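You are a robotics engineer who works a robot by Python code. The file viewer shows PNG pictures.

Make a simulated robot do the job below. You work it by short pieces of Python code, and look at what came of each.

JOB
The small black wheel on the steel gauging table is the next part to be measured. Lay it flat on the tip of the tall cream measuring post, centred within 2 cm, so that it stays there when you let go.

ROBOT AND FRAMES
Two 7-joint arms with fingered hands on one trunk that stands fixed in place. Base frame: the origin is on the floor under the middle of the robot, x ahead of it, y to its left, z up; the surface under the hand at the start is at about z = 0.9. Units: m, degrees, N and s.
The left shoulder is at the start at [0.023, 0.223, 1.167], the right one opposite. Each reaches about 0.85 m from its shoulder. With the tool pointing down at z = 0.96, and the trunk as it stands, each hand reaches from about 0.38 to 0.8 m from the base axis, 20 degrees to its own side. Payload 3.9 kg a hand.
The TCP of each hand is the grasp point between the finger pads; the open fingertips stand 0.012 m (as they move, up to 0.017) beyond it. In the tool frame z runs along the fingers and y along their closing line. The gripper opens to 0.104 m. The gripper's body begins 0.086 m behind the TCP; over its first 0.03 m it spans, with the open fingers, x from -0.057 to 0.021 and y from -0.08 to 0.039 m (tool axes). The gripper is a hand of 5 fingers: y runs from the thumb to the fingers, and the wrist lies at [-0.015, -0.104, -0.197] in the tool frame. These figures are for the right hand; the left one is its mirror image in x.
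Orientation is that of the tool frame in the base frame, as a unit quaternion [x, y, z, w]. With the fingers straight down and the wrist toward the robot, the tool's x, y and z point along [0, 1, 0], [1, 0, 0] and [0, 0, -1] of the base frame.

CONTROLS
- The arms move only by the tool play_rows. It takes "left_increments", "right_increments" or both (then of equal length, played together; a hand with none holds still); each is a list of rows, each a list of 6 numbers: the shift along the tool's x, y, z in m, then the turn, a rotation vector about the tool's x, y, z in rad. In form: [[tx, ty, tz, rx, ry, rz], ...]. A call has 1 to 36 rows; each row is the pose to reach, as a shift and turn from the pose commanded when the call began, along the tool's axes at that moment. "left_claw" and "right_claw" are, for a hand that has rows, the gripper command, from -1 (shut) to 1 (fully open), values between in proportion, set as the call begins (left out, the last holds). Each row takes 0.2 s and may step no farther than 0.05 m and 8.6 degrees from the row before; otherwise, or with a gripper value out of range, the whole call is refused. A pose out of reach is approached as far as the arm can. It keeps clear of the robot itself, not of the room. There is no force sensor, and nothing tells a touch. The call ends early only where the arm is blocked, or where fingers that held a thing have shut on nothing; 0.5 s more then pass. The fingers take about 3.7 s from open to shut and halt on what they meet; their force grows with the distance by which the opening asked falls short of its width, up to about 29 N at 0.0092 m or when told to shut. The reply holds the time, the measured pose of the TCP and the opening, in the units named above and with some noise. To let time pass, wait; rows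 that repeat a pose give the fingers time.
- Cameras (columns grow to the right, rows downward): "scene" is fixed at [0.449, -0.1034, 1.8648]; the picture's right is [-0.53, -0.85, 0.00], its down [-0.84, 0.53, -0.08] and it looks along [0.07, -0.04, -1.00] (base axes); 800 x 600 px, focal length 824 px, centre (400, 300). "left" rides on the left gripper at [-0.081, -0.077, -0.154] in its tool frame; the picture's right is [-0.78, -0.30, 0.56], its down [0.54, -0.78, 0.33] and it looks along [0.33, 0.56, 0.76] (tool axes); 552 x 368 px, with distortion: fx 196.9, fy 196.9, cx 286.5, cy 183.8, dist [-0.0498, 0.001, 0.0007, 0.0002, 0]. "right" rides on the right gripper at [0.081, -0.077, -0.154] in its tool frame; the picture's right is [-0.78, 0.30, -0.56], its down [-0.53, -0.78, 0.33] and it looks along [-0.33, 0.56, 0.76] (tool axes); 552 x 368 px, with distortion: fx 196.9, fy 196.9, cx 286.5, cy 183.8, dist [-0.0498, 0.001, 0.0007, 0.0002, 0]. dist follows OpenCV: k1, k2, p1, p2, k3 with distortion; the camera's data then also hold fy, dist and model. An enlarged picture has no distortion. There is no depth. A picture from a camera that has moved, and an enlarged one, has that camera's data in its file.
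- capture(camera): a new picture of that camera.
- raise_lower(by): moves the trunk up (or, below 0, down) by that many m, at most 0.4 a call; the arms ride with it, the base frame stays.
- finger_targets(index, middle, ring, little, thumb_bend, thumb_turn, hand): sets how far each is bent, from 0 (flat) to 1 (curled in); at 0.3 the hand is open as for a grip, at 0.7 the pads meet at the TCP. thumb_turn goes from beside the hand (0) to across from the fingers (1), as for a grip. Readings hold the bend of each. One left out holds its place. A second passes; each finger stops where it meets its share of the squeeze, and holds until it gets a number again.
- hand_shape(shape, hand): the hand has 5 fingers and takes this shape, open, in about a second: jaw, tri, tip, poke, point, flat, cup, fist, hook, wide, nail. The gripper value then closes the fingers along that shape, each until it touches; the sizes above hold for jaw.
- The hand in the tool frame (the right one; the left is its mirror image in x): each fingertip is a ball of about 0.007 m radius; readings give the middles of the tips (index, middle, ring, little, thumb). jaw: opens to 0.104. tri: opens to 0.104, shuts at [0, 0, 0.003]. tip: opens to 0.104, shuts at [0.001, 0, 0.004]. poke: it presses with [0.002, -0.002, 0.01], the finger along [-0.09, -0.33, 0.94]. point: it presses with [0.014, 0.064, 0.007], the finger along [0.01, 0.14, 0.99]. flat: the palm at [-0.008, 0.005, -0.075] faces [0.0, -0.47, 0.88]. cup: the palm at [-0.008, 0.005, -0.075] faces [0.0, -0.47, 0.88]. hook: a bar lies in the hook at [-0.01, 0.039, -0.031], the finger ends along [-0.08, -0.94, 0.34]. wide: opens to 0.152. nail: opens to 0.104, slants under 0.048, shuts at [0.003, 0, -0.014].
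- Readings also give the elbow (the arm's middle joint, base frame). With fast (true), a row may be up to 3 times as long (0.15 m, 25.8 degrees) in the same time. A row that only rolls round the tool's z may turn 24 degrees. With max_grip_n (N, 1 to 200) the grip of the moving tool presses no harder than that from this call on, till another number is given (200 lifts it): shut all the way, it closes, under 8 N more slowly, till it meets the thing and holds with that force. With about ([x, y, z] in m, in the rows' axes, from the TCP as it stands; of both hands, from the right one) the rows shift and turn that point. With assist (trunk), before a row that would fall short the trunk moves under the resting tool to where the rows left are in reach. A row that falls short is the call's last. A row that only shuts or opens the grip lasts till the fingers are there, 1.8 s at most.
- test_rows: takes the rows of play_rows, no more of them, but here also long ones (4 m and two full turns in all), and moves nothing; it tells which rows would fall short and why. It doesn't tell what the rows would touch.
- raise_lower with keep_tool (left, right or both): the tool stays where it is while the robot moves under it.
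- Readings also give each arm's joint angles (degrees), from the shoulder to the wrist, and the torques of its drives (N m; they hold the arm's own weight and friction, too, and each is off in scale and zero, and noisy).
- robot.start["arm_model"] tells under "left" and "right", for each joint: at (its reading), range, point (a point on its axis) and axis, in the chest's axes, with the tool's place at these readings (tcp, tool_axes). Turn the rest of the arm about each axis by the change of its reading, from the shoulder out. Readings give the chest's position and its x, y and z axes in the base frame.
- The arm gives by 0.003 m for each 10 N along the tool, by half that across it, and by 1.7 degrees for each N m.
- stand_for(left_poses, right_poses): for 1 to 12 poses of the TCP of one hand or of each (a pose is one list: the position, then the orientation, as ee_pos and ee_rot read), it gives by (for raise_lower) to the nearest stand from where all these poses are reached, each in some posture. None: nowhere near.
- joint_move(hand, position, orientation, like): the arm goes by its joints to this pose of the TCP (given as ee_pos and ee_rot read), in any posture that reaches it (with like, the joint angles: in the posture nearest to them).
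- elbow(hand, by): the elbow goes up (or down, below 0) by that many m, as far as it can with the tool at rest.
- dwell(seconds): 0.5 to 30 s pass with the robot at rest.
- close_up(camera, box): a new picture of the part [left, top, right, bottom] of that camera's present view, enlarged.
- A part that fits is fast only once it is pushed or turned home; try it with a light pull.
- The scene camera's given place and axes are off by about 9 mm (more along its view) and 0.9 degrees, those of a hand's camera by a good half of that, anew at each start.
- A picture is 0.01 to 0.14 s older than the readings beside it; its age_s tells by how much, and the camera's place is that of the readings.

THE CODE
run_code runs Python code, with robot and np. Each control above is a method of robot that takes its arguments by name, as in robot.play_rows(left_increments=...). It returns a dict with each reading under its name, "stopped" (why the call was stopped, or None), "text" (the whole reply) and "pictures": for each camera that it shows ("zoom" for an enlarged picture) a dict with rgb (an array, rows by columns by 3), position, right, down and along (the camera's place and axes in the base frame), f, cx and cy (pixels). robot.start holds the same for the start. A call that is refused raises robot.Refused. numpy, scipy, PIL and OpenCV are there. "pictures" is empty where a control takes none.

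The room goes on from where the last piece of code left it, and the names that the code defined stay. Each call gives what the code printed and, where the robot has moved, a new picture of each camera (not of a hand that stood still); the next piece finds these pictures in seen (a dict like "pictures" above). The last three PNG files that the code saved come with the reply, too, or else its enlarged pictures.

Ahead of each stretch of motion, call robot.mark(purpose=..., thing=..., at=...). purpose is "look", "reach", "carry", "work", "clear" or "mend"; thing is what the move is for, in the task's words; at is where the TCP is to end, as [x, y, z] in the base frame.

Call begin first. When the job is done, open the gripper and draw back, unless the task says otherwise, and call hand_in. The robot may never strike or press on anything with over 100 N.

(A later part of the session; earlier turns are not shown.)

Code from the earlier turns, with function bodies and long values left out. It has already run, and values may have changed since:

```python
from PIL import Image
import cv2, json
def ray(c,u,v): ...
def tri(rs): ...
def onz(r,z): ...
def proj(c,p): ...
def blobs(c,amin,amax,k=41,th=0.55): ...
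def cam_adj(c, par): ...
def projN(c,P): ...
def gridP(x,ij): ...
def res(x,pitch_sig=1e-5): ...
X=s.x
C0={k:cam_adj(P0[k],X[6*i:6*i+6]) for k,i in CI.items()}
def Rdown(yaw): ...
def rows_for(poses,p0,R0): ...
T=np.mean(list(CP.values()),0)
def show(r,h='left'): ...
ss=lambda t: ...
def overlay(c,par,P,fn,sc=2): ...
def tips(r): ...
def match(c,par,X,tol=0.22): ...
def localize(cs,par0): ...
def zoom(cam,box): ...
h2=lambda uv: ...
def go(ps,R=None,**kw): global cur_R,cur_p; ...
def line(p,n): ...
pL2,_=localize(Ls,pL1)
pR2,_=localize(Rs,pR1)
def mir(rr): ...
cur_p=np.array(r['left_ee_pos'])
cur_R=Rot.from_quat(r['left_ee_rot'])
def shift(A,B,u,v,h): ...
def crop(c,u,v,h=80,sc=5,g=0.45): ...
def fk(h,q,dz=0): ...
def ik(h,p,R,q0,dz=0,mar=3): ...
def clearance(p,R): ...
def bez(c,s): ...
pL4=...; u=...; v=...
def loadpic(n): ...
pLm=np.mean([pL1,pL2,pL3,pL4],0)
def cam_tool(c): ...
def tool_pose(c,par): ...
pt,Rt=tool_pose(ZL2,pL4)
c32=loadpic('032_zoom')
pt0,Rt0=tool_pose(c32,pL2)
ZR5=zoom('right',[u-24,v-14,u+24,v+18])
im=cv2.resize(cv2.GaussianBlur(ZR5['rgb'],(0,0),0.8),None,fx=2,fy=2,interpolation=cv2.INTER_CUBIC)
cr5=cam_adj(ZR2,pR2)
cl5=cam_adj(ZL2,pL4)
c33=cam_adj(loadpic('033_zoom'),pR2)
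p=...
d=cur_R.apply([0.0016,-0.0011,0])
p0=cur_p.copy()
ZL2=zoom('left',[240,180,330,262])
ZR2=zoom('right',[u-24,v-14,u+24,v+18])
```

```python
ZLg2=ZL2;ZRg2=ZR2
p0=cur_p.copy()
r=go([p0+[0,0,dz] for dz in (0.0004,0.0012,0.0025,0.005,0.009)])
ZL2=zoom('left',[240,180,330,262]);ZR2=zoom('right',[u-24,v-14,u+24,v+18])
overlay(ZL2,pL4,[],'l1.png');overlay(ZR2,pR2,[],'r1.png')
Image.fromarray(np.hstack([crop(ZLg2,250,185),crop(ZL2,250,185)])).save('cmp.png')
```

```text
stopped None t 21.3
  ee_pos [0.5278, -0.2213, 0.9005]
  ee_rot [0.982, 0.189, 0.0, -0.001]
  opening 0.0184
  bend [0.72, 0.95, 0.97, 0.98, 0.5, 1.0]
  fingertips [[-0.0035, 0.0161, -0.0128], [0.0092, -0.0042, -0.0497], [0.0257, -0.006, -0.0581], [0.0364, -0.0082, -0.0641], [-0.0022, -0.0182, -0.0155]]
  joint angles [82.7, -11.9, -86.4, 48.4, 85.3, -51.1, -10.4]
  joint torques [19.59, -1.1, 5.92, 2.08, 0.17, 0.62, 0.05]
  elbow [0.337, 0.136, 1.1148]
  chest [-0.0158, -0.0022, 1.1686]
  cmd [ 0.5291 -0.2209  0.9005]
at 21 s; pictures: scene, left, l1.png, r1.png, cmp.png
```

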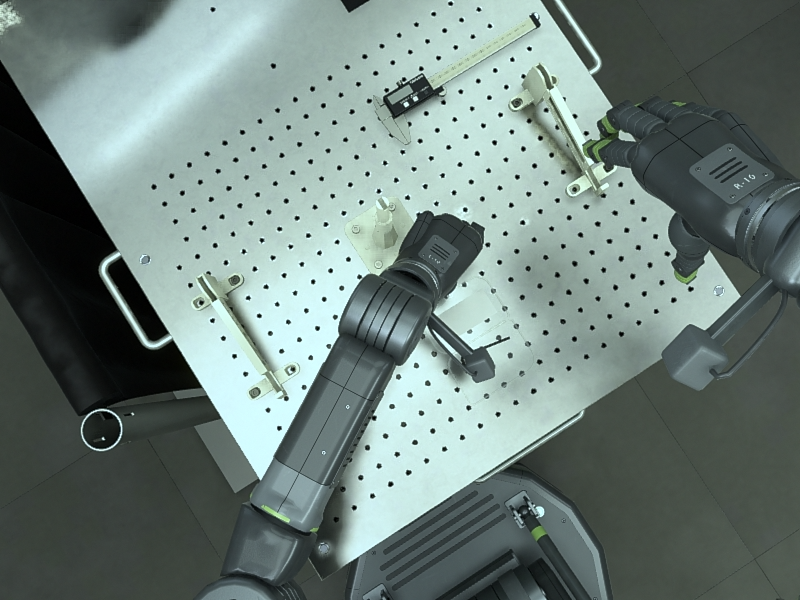

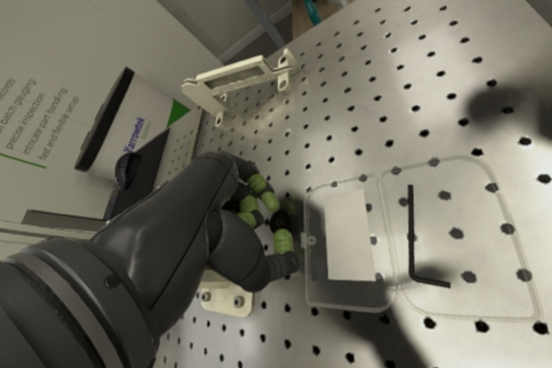

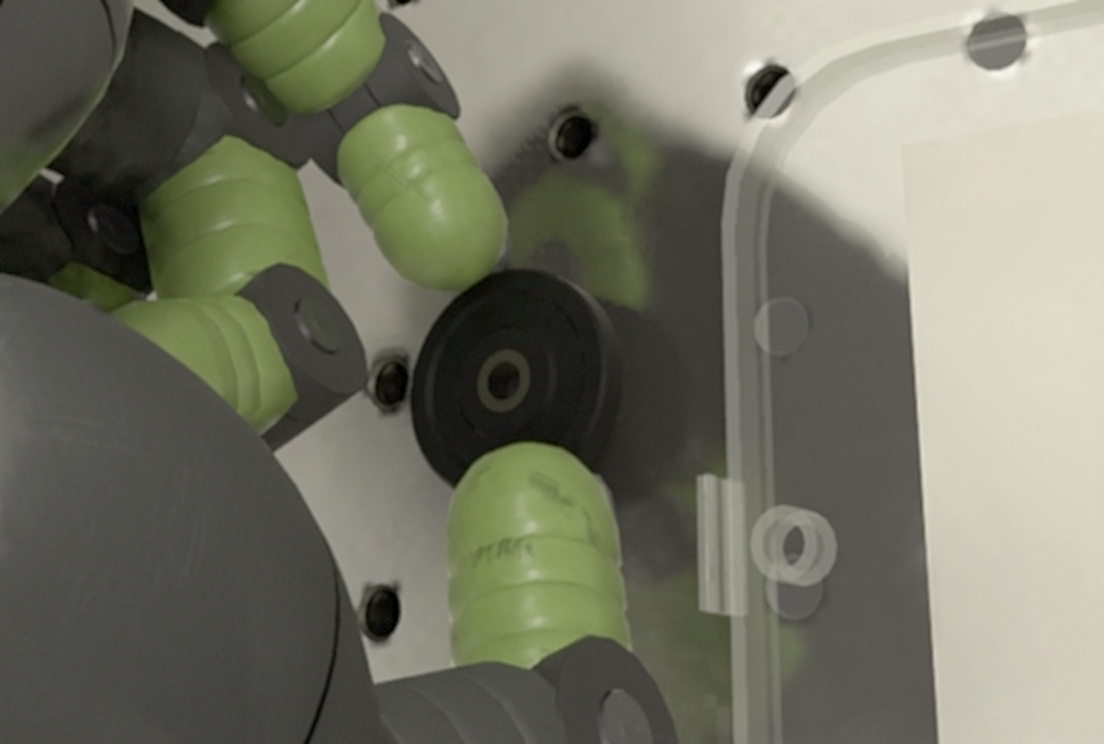

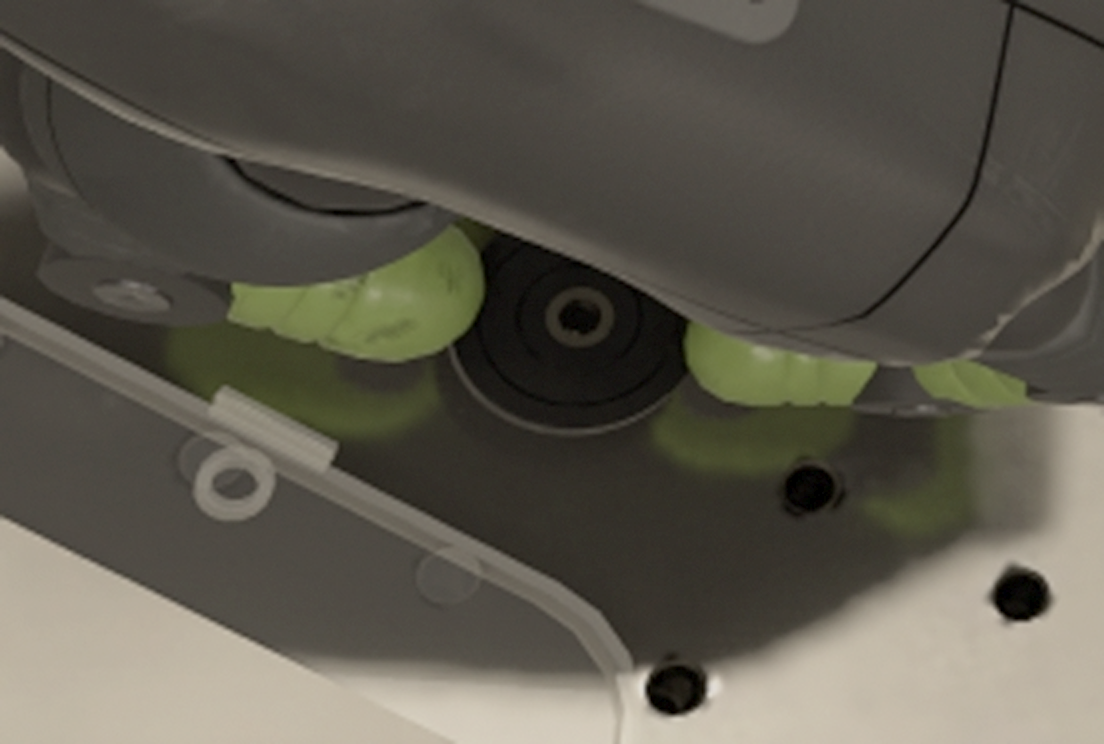

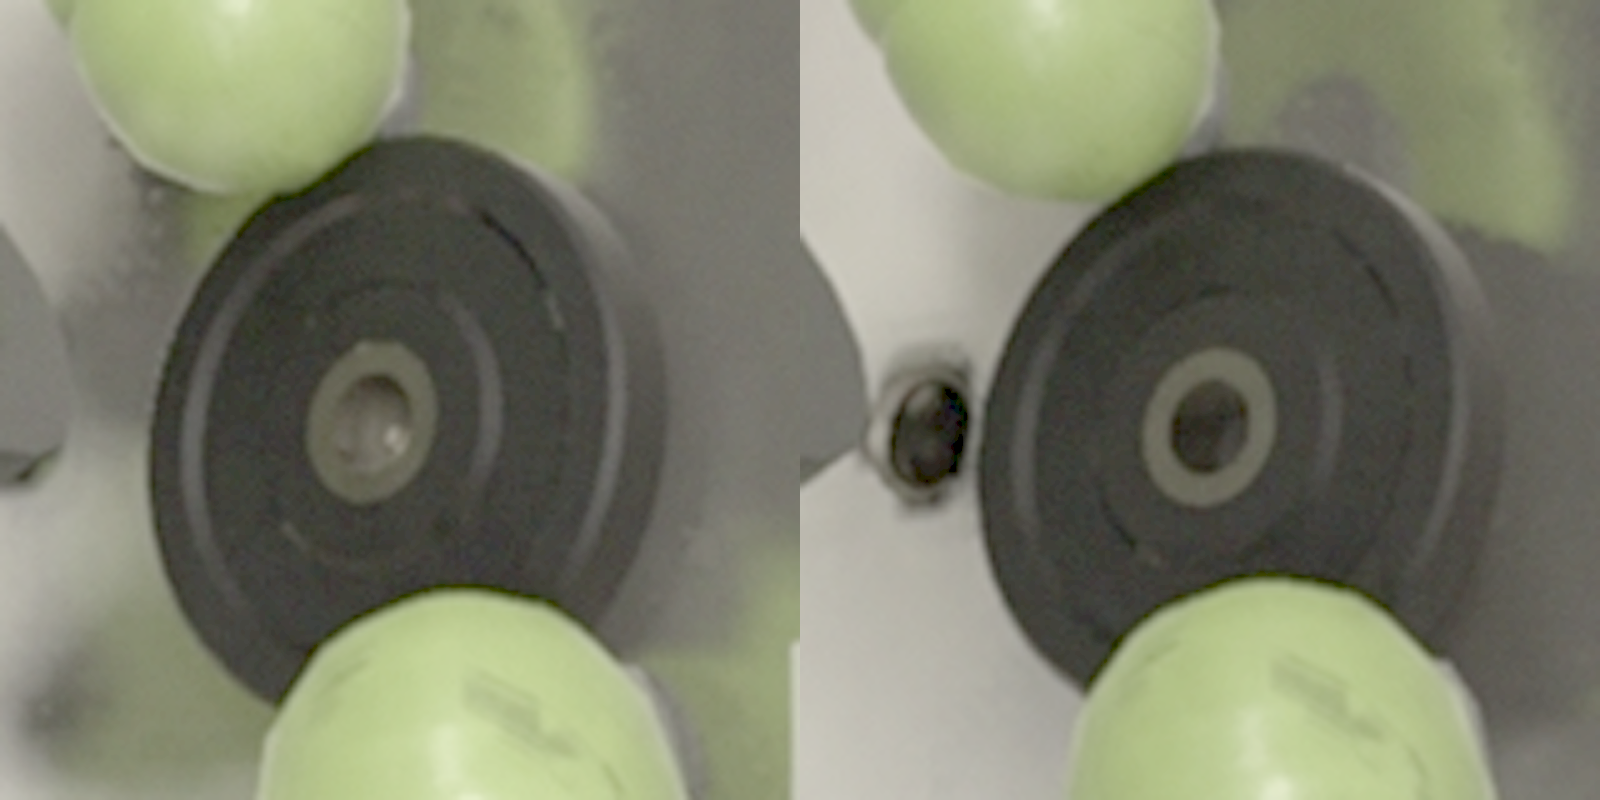

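```python
ZLa=ZL2;ZRa=ZR2
r=robot.dwell(seconds=1.0);show(r)
ZL2=zoom('left',[240,180,330,262]);ZR2=zoom('right',[u-24,v-14,u+24,v+18])
overlay(ZR2,pR2,[],'r1.png')
Image.fromarray(np.hstack([crop(ZLa,250,185),crop(ZL2,250,185)])).save('cmp.png')
print('idx',shift(ZLa,ZL2,420,200,45),'thumb',shift(ZLa,ZL2,525,530,55),'hub',shift(ZLa,ZL2,504,381,42))
```

```text
stopped None t 22.3
  ee_pos [0.5279, -0.2211, 0.9002]
  ee_rot [0.982, 0.189, 0.0, -0.001]
  opening 0.0182
  bend [0.72, 0.95, 0.97, 0.98, 0.5, 1.0]
  fingertips [[-0.0035, 0.0161, -0.0128], [0.0092, -0.0042, -0.0497], [0.0257, -0.006, -0.0581], [0.0364, -0.0082, -0.0641], [-0.0022, -0.0182, -0.0155]]
  joint angles [82.7, -11.9, -86.4, 48.3, 85.3, -51.2, -10.5]
  joint torques [19.34, -1.63, 5.8, 1.99, 0.19, 0.74, 0.02]
  elbow [0.337, 0.136, 1.1148]
  chest [-0.0157, -0.0022, 1.1686]
idx (array([0., 0.]), 0.9971364736557007) thumb (array([ 0.  , -0.75]), 0.9956544637680054) hub (array([ 0.25, -0.25]), 0.9885732531547546)
at 22 s; pictures: scene, r1.png, cmp.png
```

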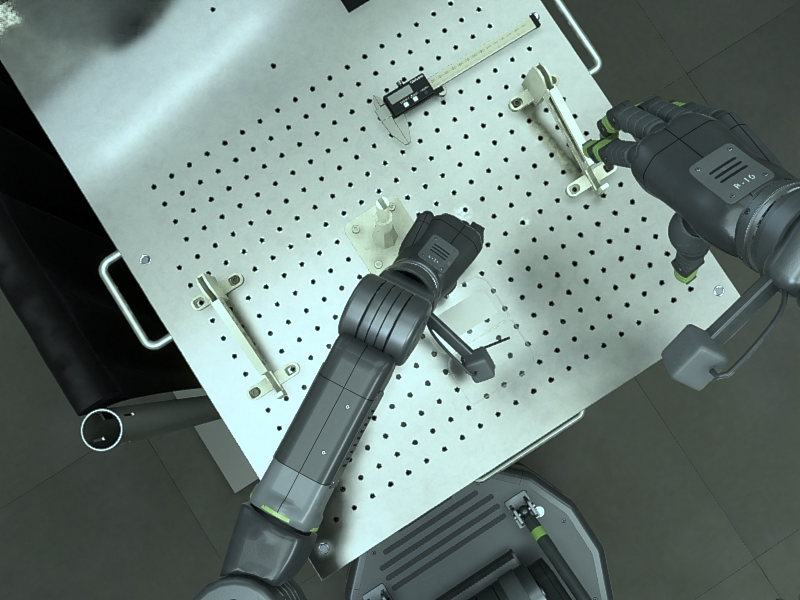

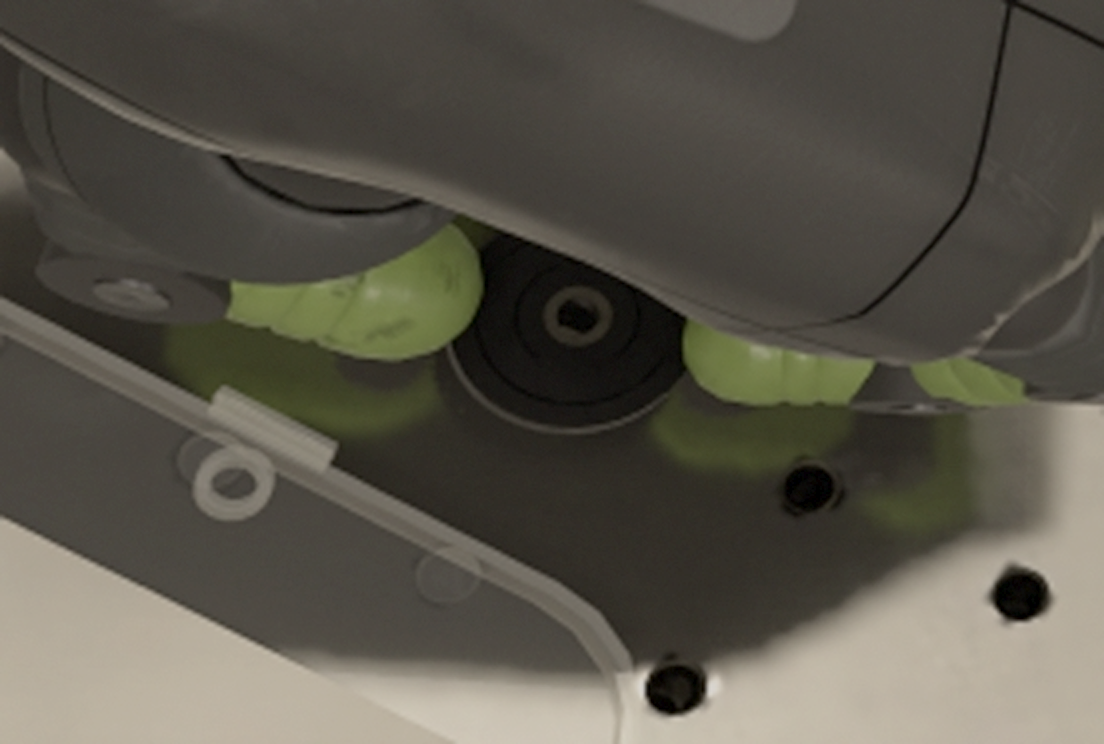

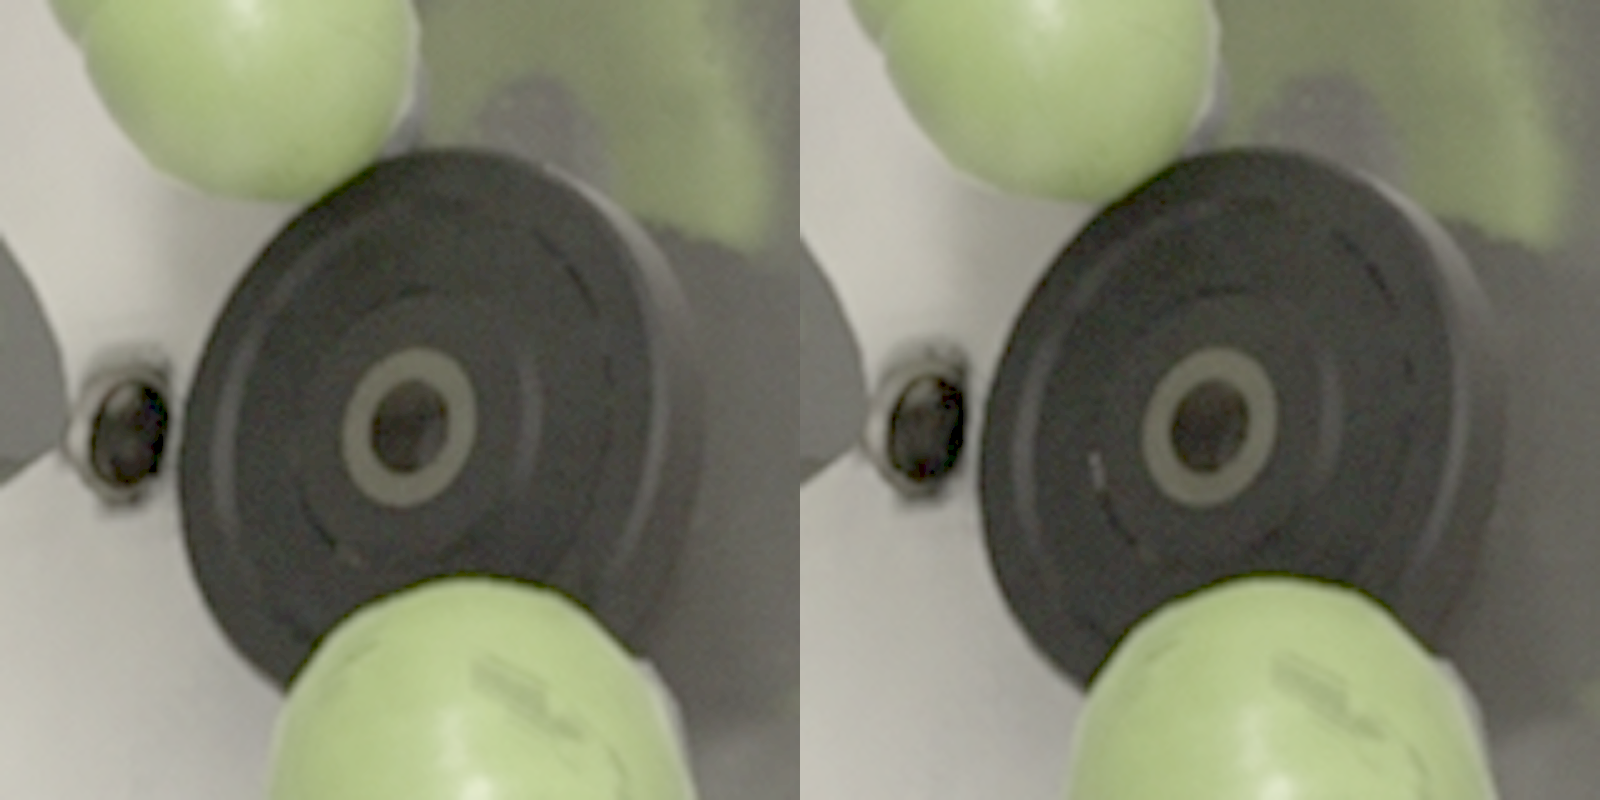

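```python
ZLb=ZL2
robot.mark(purpose='carry',thing='small black wheel',at=[0.601,-0.176,1.093])
p0=cur_p.copy()
dzs=np.cumsum([0.002,0.005,0.008,0.008,0.008,0.008,0.005,0.002])
r=go([p0+[-0.003*dz/dzs[-1],0,dz] for dz in dzs])
ZL2=zoom('left',[240,180,330,262])
Image.fromarray(np.hstack([crop(ZLb,250,185),crop(ZL2,250,185)])).save('cmp.png')
print('idx',shift(ZLb,ZL2,420,200,45),'thumb',shift(ZLb,ZL2,525,530,55),'hub',shift(ZLb,ZL2,504,381,42))
for yaw in (-40,-50):
    R=Rdown(yaw);g=np.array([0.601,-0.176,1.093])
    poses=[(np.array([0.526,-0.221,1.04]),Rdown(-58)),(np.array([0.54,-0.21,1.105]),R),(g+[-0.02,-0.01,0.025],R),(g+[0,0,0.01],R),(g,R),(g+[0,0,0.035],R),(g+[-0.06,0.08,0.07],Rdown(-35))]
    print(yaw,robot.test_rows(left_increments=rows_for(poses,cur_p,cur_R))['text'],ik('left',g,R,np.array(r['left_joint angles'])))
```

```text
stopped None t 24.2
  ee_pos [0.5253, -0.2218, 0.946]
  ee_rot [0.982, 0.188, -0.001, -0.002]
  opening 0.0182
  bend [0.72, 0.95, 0.97, 0.98, 0.5, 1.0]
  fingertips [[-0.0035, 0.0161, -0.0128], [0.0092, -0.0042, -0.0497], [0.0257, -0.006, -0.0581], [0.0364, -0.0082, -0.0641], [-0.0022, -0.0182, -0.0155]]
  joint angles [87.6, -10.9, -85.7, 51.4, 87.6, -54.2, -7.7]
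  joint torques [19.71, -0.44, 5.91, 1.79, 0.08, 0.83, 0.09]
  elbow [0.3391, 0.1405, 1.1407]
  chest [-0.0158, -0.0022, 1.1689]
  cmd [ 0.5261 -0.2209  0.9465]
idx (array([0.25, 0.  ]), 0.9948039650917053) thumb (array([0., 0.]), 0.9940778017044067) hub (array([-8.5, -2. ]), 0.37847018241882324)
-40 every row is in reach
left fingertips at the last pose, as now bent (base frame): [[0.552, -0.107, 1.176], [0.542, -0.086, 1.213], [0.55, -0.072, 1.221], [0.555, -0.061, 1.227], [0.525, -0.087, 1.178]] (array([103.6928, -14.6393, -82.239 ,  35.5623,  85.0075, -65.2732,
        12.0821]), np.float64(0.004978095213579328))
-50 every row is in reach
left fingertips at the last pose, as now bent (base frame): [[0.552, -0.107, 1.176], [0.542, -0.086, 1.213], [0.55, -0.072, 1.221], [0.555, -0.061, 1.227], [0.525, -0.087, 1.178]] (array([102.4358, -15.8973, -77.5976,  30.0825,  88.6956, -66.0916,
        -3.6004]), np.float64(0.00042949158228263584))
at 24 s; pictures: scene, left, cmp.png
```

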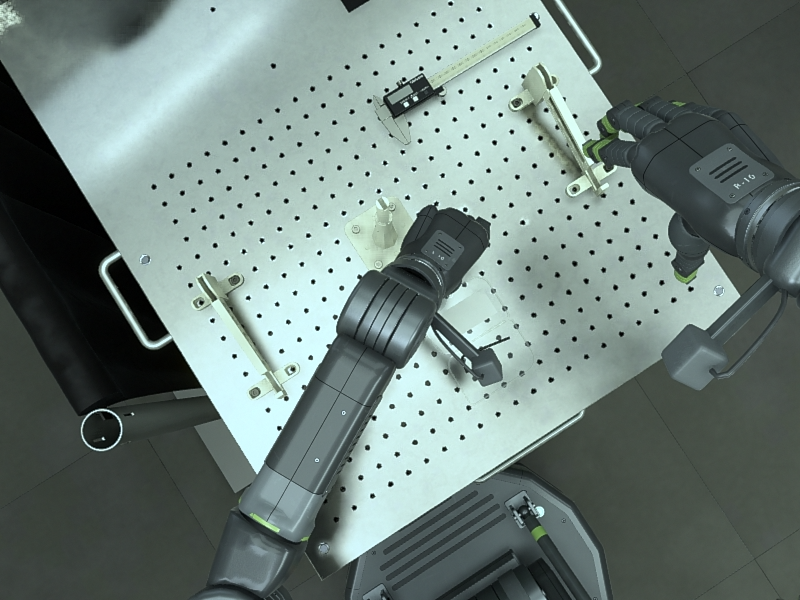

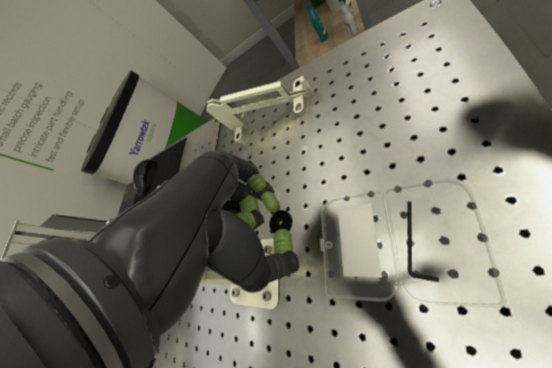

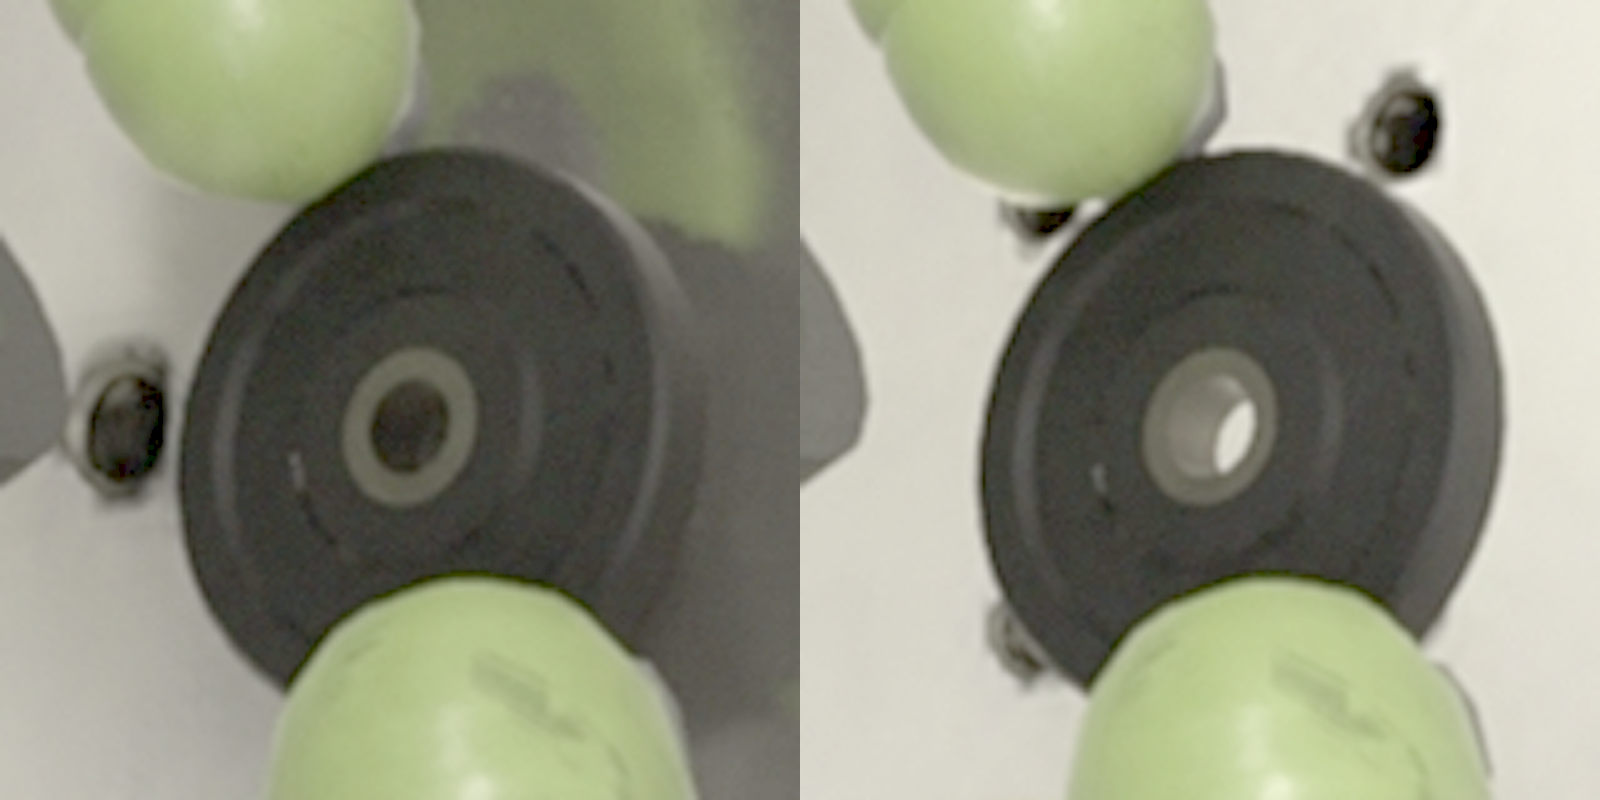

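```python
ZLc=ZL2
goal=np.array([0.6009,-0.1765,1.101])
ctrl=np.array([cur_p,[0.523,-0.222,1.03],[0.515,-0.226,1.12],[0.545,-0.21,1.135],[0.6009,-0.1765,1.125],goal])
S=np.linspace(0,1,400);Pp=np.array([bez(ctrl,s_) for s_ in S]);Lc=np.r_[0,np.cumsum(np.linalg.norm(np.diff(Pp,axis=0),axis=1))]
N=30;vel=np.minimum(1,np.minimum((np.arange(N)+0.5)/4,(N-np.arange(N)-0.5)/6));sl=np.cumsum(vel)/vel.sum()
ps=[bez(ctrl,np.interp(a_*Lc[-1],Lc,S)) for a_ in sl];Rs_=[Rdown(-68+18*ss(a_/0.9)) for a_ in sl]
cl_=np.array([clearance(p,R) for p,R in zip(ps,Rs_)]);print(cl_.round(3),Lc[-1]/vel.sum(),max(p[2] for p in ps))
t=robot.test_rows(left_increments=rows_for(list(zip(ps,Rs_)),cur_p,cur_R));print(t['text'])
ok=all(c_>0.012 or p[2]>1.1005 for c_,p in zip(cl_,ps))
if 'every row is in reach' in t['text'] and ok:
    r=go(ps,Rs_)
    ZL2=zoom('left',[240,180,330,262])
    u,v=proj(C0['right'],T);ZR2=zoom('right',[u-33,v-25,u+33,v+19])
    overlay(ZL2,pLm,[(T,0)],'l1.png');overlay(ZR2,pR2,[(T,0)],'r1.png')
    Image.fromarray(np.hstack([crop(ZLc,250,185),crop(ZL2,250,185)])).save('cmp.png')
```

```text
[ 0.015  0.016  0.017  0.017  0.018  0.018  0.019  0.019  0.019  0.02
  0.022  0.022  0.021  0.019  0.017  0.015  0.011  0.007  0.007  0.012
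  0.016  0.018  0.019  0.017  0.014  0.01   0.006  0.003  0.    -0.   ] 0.009771335382114105 1.1202226872663175
every row is in reach
left fingertips at the last pose, as now bent (base frame): [[0.608, -0.191, 1.114], [0.605, -0.167, 1.151], [0.616, -0.156, 1.159], [0.623, -0.147, 1.165], [0.587, -0.164, 1.116]]
at 24 s; pictures: scene
```

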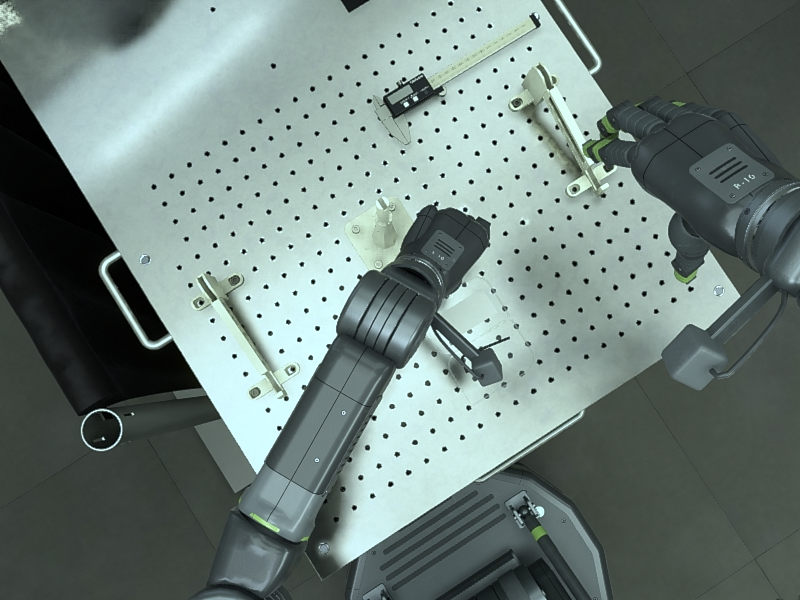

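```python
print([p.round(3).tolist() for c_,p in zip(cl_,ps) if c_<=0.012 and p[2]<=1.1005])
if all(c_>0.012 or p[2]>1.085 for c_,p in zip(cl_,ps)):
    r=go(ps,Rs_)
    ZL2=zoom('left',[240,180,330,262])
    u,v=proj(C0['right'],T);ZR2=zoom('right',[u-33,v-25,u+33,v+19])
    overlay(ZL2,pLm,[(T,0)],'l1.png');overlay(ZR2,pR2,[(T,0)],'r1.png')
    Image.fromarray(np.hstack([crop(ZLc,250,185),crop(ZL2,250,185)])).save('cmp.png')
```

```text
[[0.534, -0.216, 1.091], [0.538, -0.213, 1.1]]
stopped None t 30.5
  ee_pos [0.6009, -0.1768, 1.1005]
  ee_rot [0.94, 0.341, -0.001, -0.001]
  opening 0.0182
  bend [0.72, 0.95, 0.97, 0.98, 0.5, 1.0]
  fingertips [[-0.0035, 0.0161, -0.0128], [0.0092, -0.0042, -0.0497], [0.0257, -0.006, -0.0581], [0.0364, -0.0082, -0.0641], [-0.0022, -0.0182, -0.0155]]
  joint angles [104.5, -15.6, -82.0, 29.7, 94.3, -65.3, -4.0]
  joint torques [20.18, 2.58, 3.81, 0.82, 0.06, 0.83, 0.05]
  elbow [0.3261, 0.1179, 1.234]
  chest [-0.0155, -0.0021, 1.1685]
  cmd [ 0.6009 -0.1765  1.101 ]
at 30 s; pictures: scene, left, l1.png, r1.png, cmp.png
```

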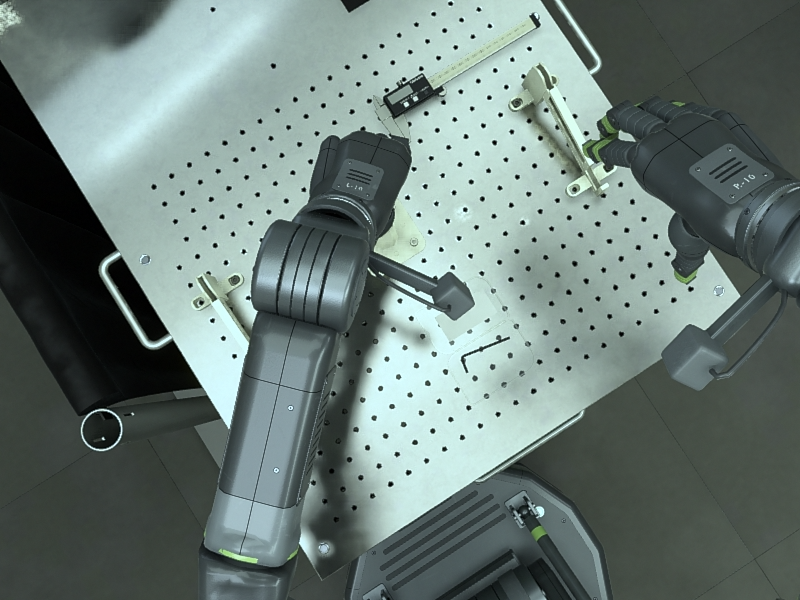

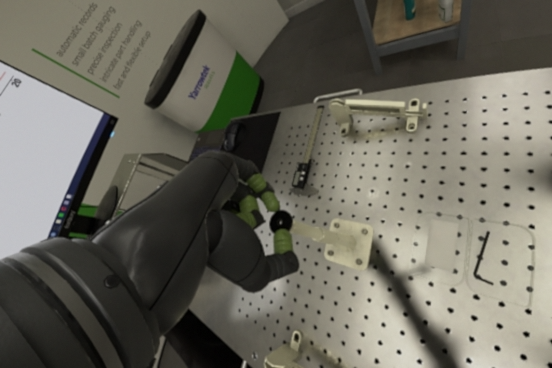

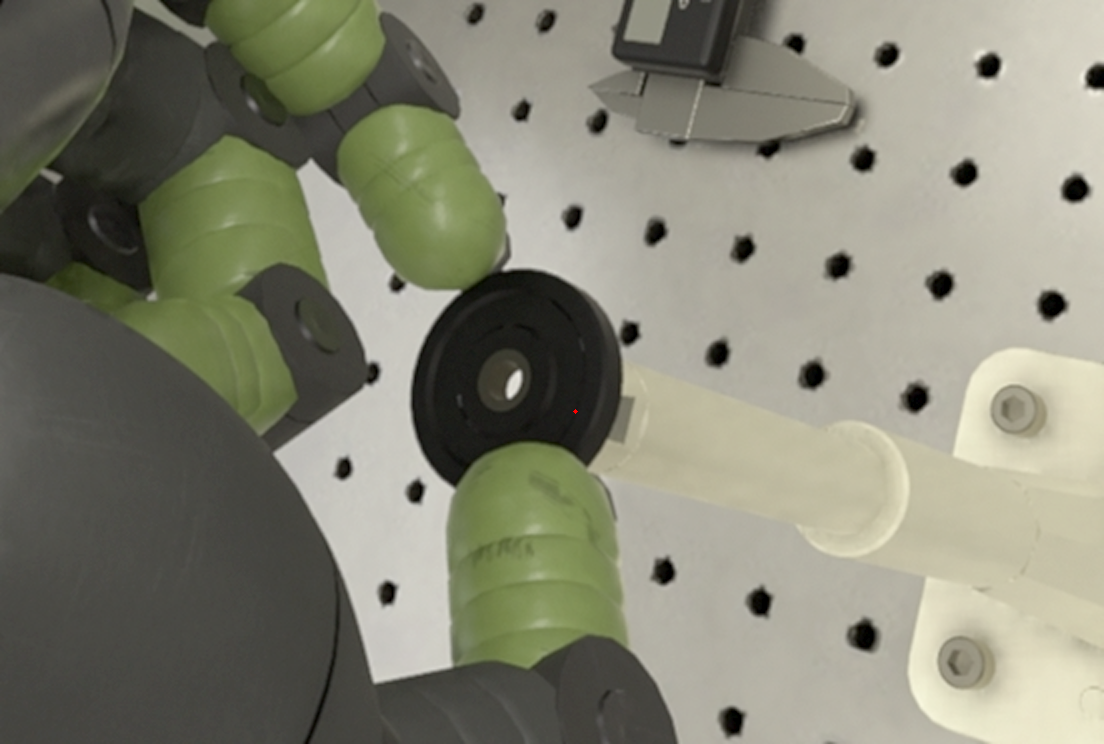

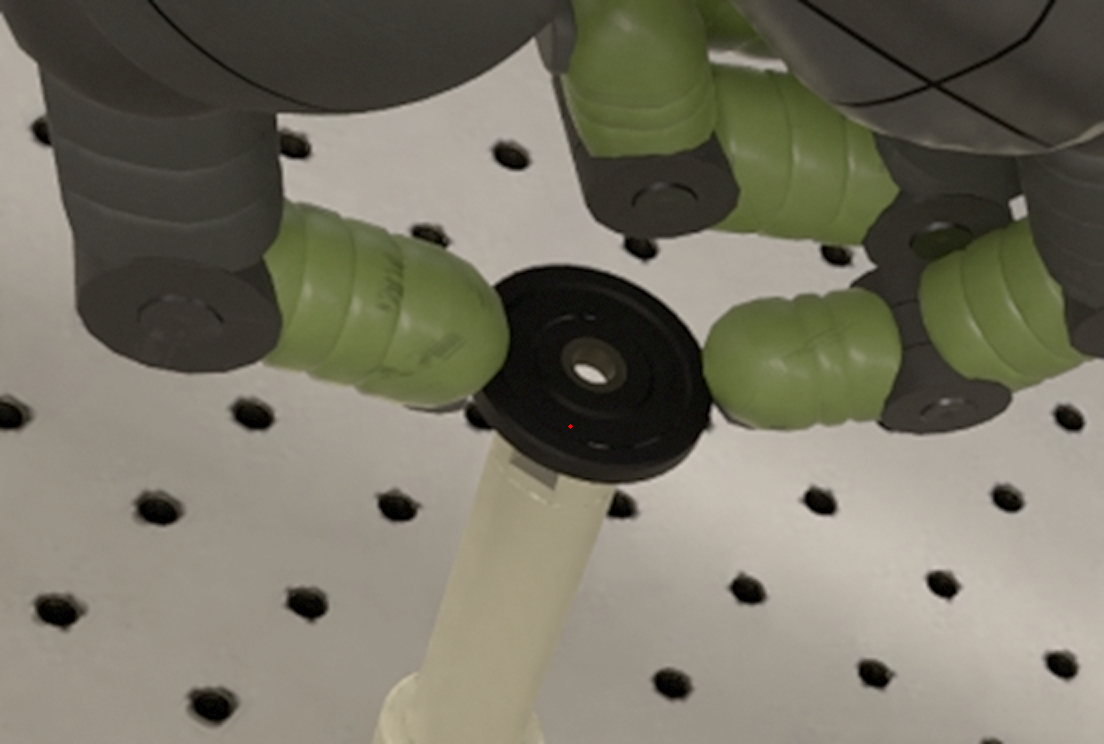

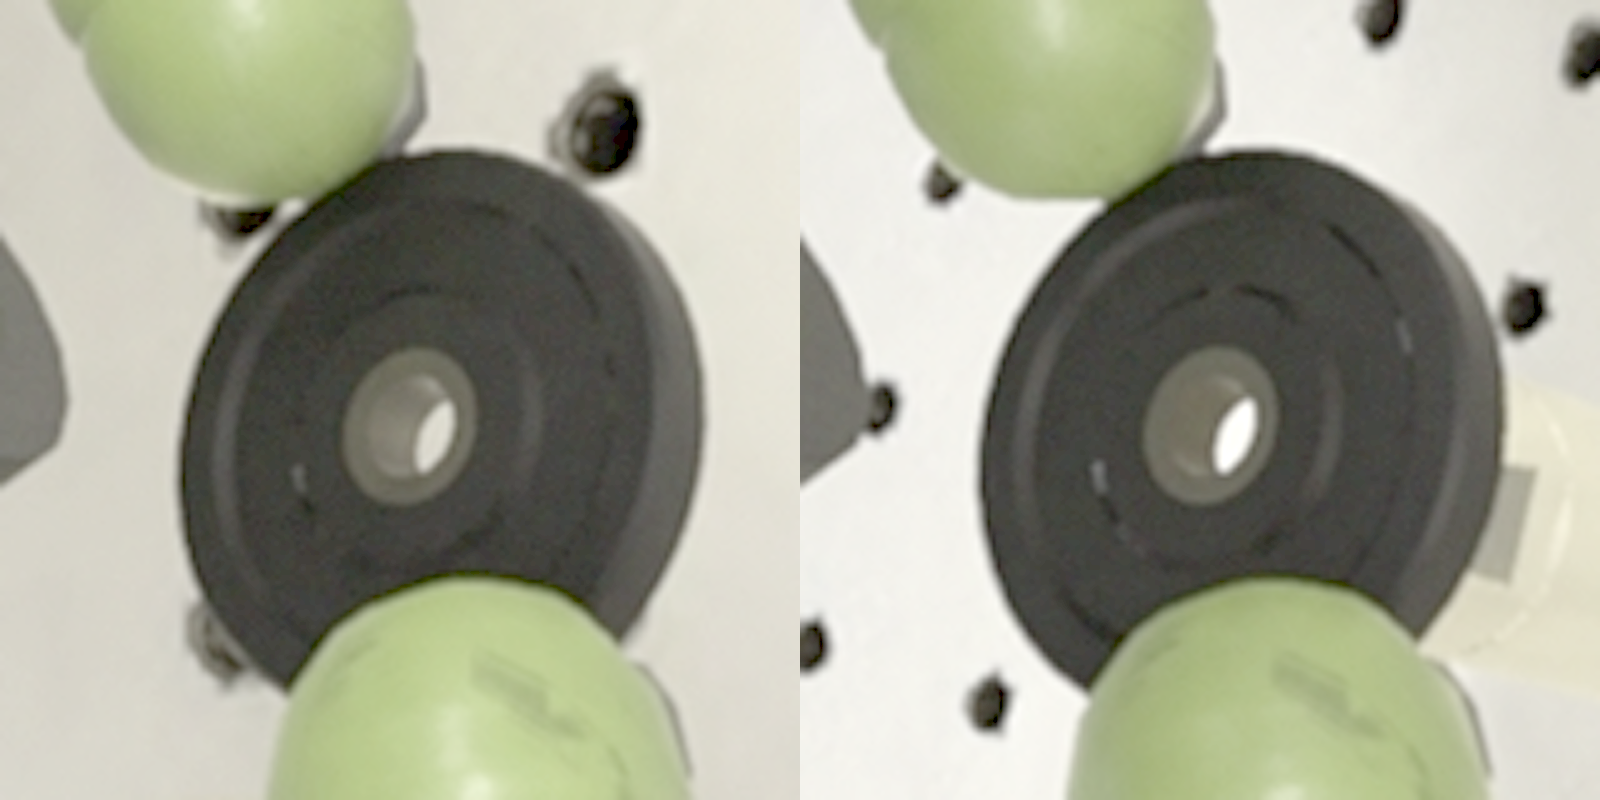

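```python
Ls=[zoom('left',[320,130,440,210]),zoom('left',[420,110,540,190]),zoom('left',[300,270,420,350]),zoom('left',[420,290,540,368]),zoom('left',[285,175,365,230])]
pL5,_=localize(Ls,pLm)
Rs=[ZR2,zoom('right',[160,190,260,260]),zoom('right',[150,250,250,320]),zoom('right',[180,130,270,190])]
pR5,_=localize(Rs,pR2)
cl,cr=cam_adj(ZL2,pL5),cam_adj(ZR2,pR5)
pt,Rt=tool_pose(ZL2,pL5)
D,e=tri([ray(cl,*h2((504,380.5))),ray(cr,*h2((594,365)))]);print('disc top',D,np.array(e),'tool',Rt.inv().apply(D-pt),'D-T',D-T)
D2=pt+Rt.apply(onz(ray(cam_tool(ZL2),*h2((504,380.5))),-0.0052));print('by in-hand depth',D2-T,'tool',pt)
# slot's bottom corners as a check of the post's place
for a_,b_ in (((634,397),(508,459)),((624,443),(555,489))):
    p,e=tri([ray(cl,*h2(a_)),ray(cr,*h2(b_))]);print('slot',p-T,np.array(e))
def circ(c,rad,z,n=36): return [(np.array([c[0]+rad*np.cos(a),c[1]+rad*np.sin(a),z]),0) for a in np.linspace(0,2*np.pi,n,endpoint=False)]
PP=circ(T,0.00625,T[2],16)+circ(T,0.00625,T[2]-0.03,16)+circ(D2,0.0117,D2[2])
overlay(ZL2,pL5,PP,'l1.png');overlay(ZR2,pR5,PP,'r1.png')
```

```text
n [52, 37, 31, 17, 23] med px 0.18499408707523912 par [ 0.0039 -0.002  -0.0008 -0.0063  0.01    0.0043] d [ 0.0008  0.0009 -0.0012 -0.0009 -0.0002 -0.0008]
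n [17, 58, 40, 56] med px 0.16902211529360045 par [-0.0032 -0.0011 -0.0015  0.0043 -0.0016 -0.0003] d [-0.0006 -0.0003 -0.     -0.0004  0.0009 -0.0008]
disc top [ 0.599  -0.1763  1.106 ] [0. 0.] tool [-0.0011 -0.0012 -0.0051] D-T [0.0004 0.     0.0112]
by in-hand depth [0.0003 0.     0.0113] tool [ 0.6005 -0.1765  1.1009]
slot [-0.0197 -0.0014  0.0178] [0. 0.]
slot [ 0.0105  0.0028 -0.0288] [0.0002 0.0002]
at 30 s; pictures: l1.png, r1.png
```

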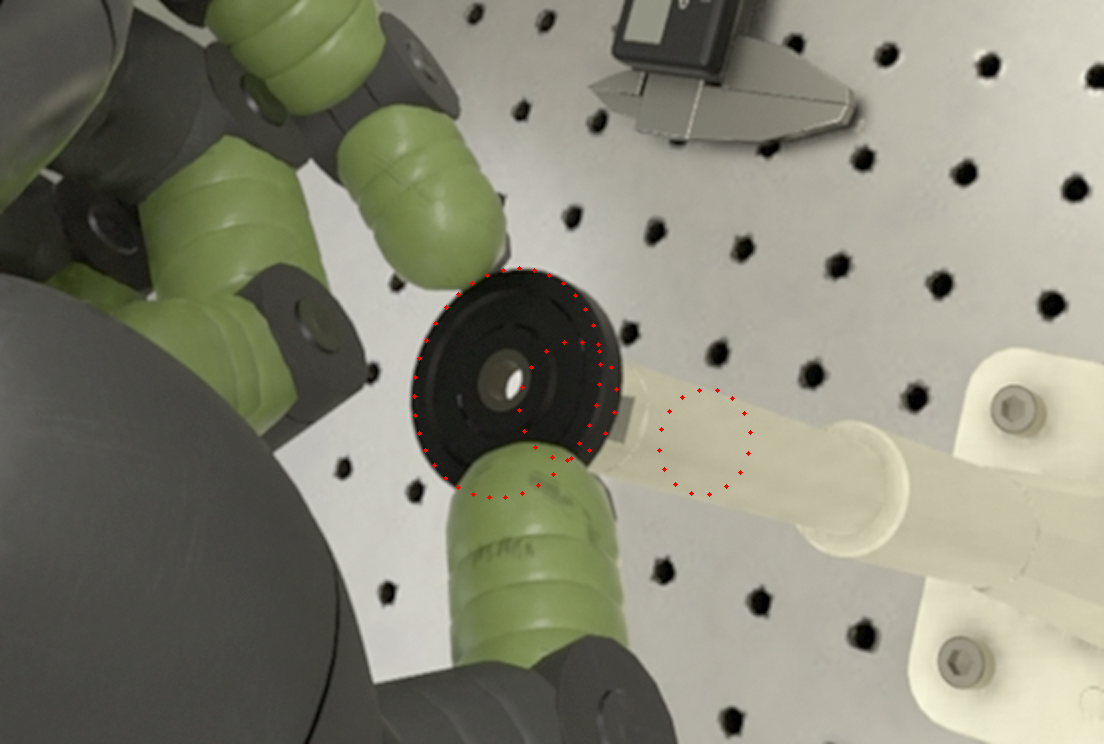

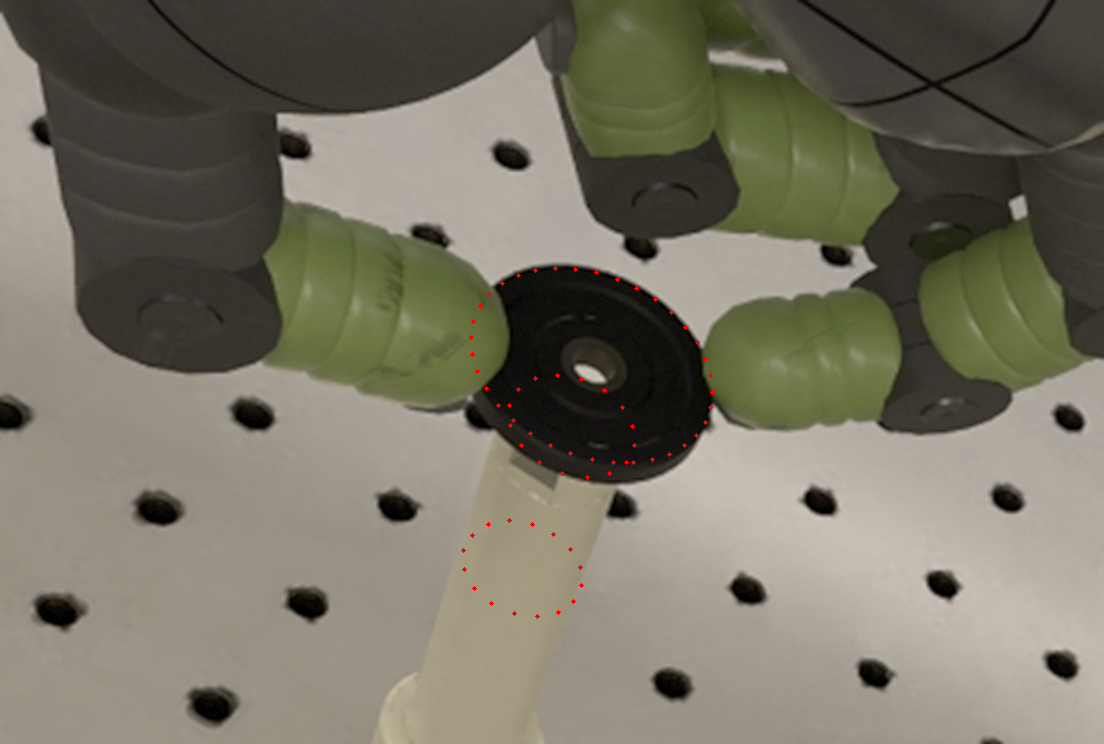

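```python
p0=cur_p.copy();ZLd=ZL2
r=go([p0+np.array([-0.0003,0,-0.0078])*a_ for a_ in (0.2,0.5,0.78,0.93,1)])
def look_post():
    global pL5,pR5,ZL2,ZR2
    ZL2=zoom('left',[240,180,330,262]);u,v=proj(C0['right'],T);ZR2=zoom('right',[u-33,v-25,u+33,v+19])
    Ls=[zoom('left',[320,130,440,210]),zoom('left',[420,110,540,190]),zoom('left',[300,270,420,350]),zoom('left',[420,290,540,368]),zoom('left',[285,175,365,230])]
    pL5,_=localize(Ls,pLm)
    Rs=[ZR2,zoom('right',[160,190,260,260]),zoom('right',[150,250,250,320]),zoom('right',[180,130,270,190])]
    pR5,_=localize(Rs,pR2)
    return tool_pose(ZL2,pL5)
pt,Rt=look_post()
D2=pt+Rt.apply([-0.0011,-0.0012,-0.0051]);print('tool',pt,'D-T',D2-T)
PP=circ(T,0.0117,T[2]+0.0037)+[(T+[0,0,0.0037],0)]
overlay(ZL2,pL5,PP,'l1.png');overlay(ZR2,pR5,PP,'r1.png')
Image.fromarray(np.hstack([crop(ZLd,250,185),crop(ZL2,250,185)])).save('cmp.png')
```

```text
stopped None t 31.8
  ee_pos [0.6004, -0.176, 1.0935]
  ee_rot [0.94, 0.341, 0.0, 0.0]
  opening 0.0188
  bend [0.72, 0.95, 0.97, 0.98, 0.5, 1.0]
  fingertips [[-0.0031, 0.0153, -0.0139], [0.0092, -0.0042, -0.0497], [0.0257, -0.006, -0.0581], [0.0364, -0.0082, -0.0641], [-0.0022, -0.0182, -0.0155]]
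  joint angles [103.8, -14.6, -82.3, 32.0, 93.6, -64.6, -2.8]
  joint torques [19.04, 2.05, 3.75, 0.51, 0.0, 0.47, 0.0]
  elbow [0.3341, 0.1196, 1.2291]
  chest [-0.0158, -0.0021, 1.1685]
  cmd [ 0.6006 -0.1765  1.0932]
n [49, 35, 30, 17, 20] med px 0.169586339432823 par [ 0.0039 -0.0025 -0.0007 -0.0068  0.0097  0.0046] d [ 0.0008  0.0004 -0.0011 -0.0015 -0.0005 -0.0005]
n [15, 58, 40, 55] med px 0.1684770383197005 par [-0.0031 -0.001  -0.0015  0.0044 -0.0017 -0.0001] d [-0.0005 -0.0002 -0.0001 -0.0003  0.0008 -0.0007]
tool [ 0.5997 -0.176   1.0944] D-T [-0.0005  0.0005  0.0046]
at 32 s; pictures: scene, left, l1.png, r1.png, cmp.png
```

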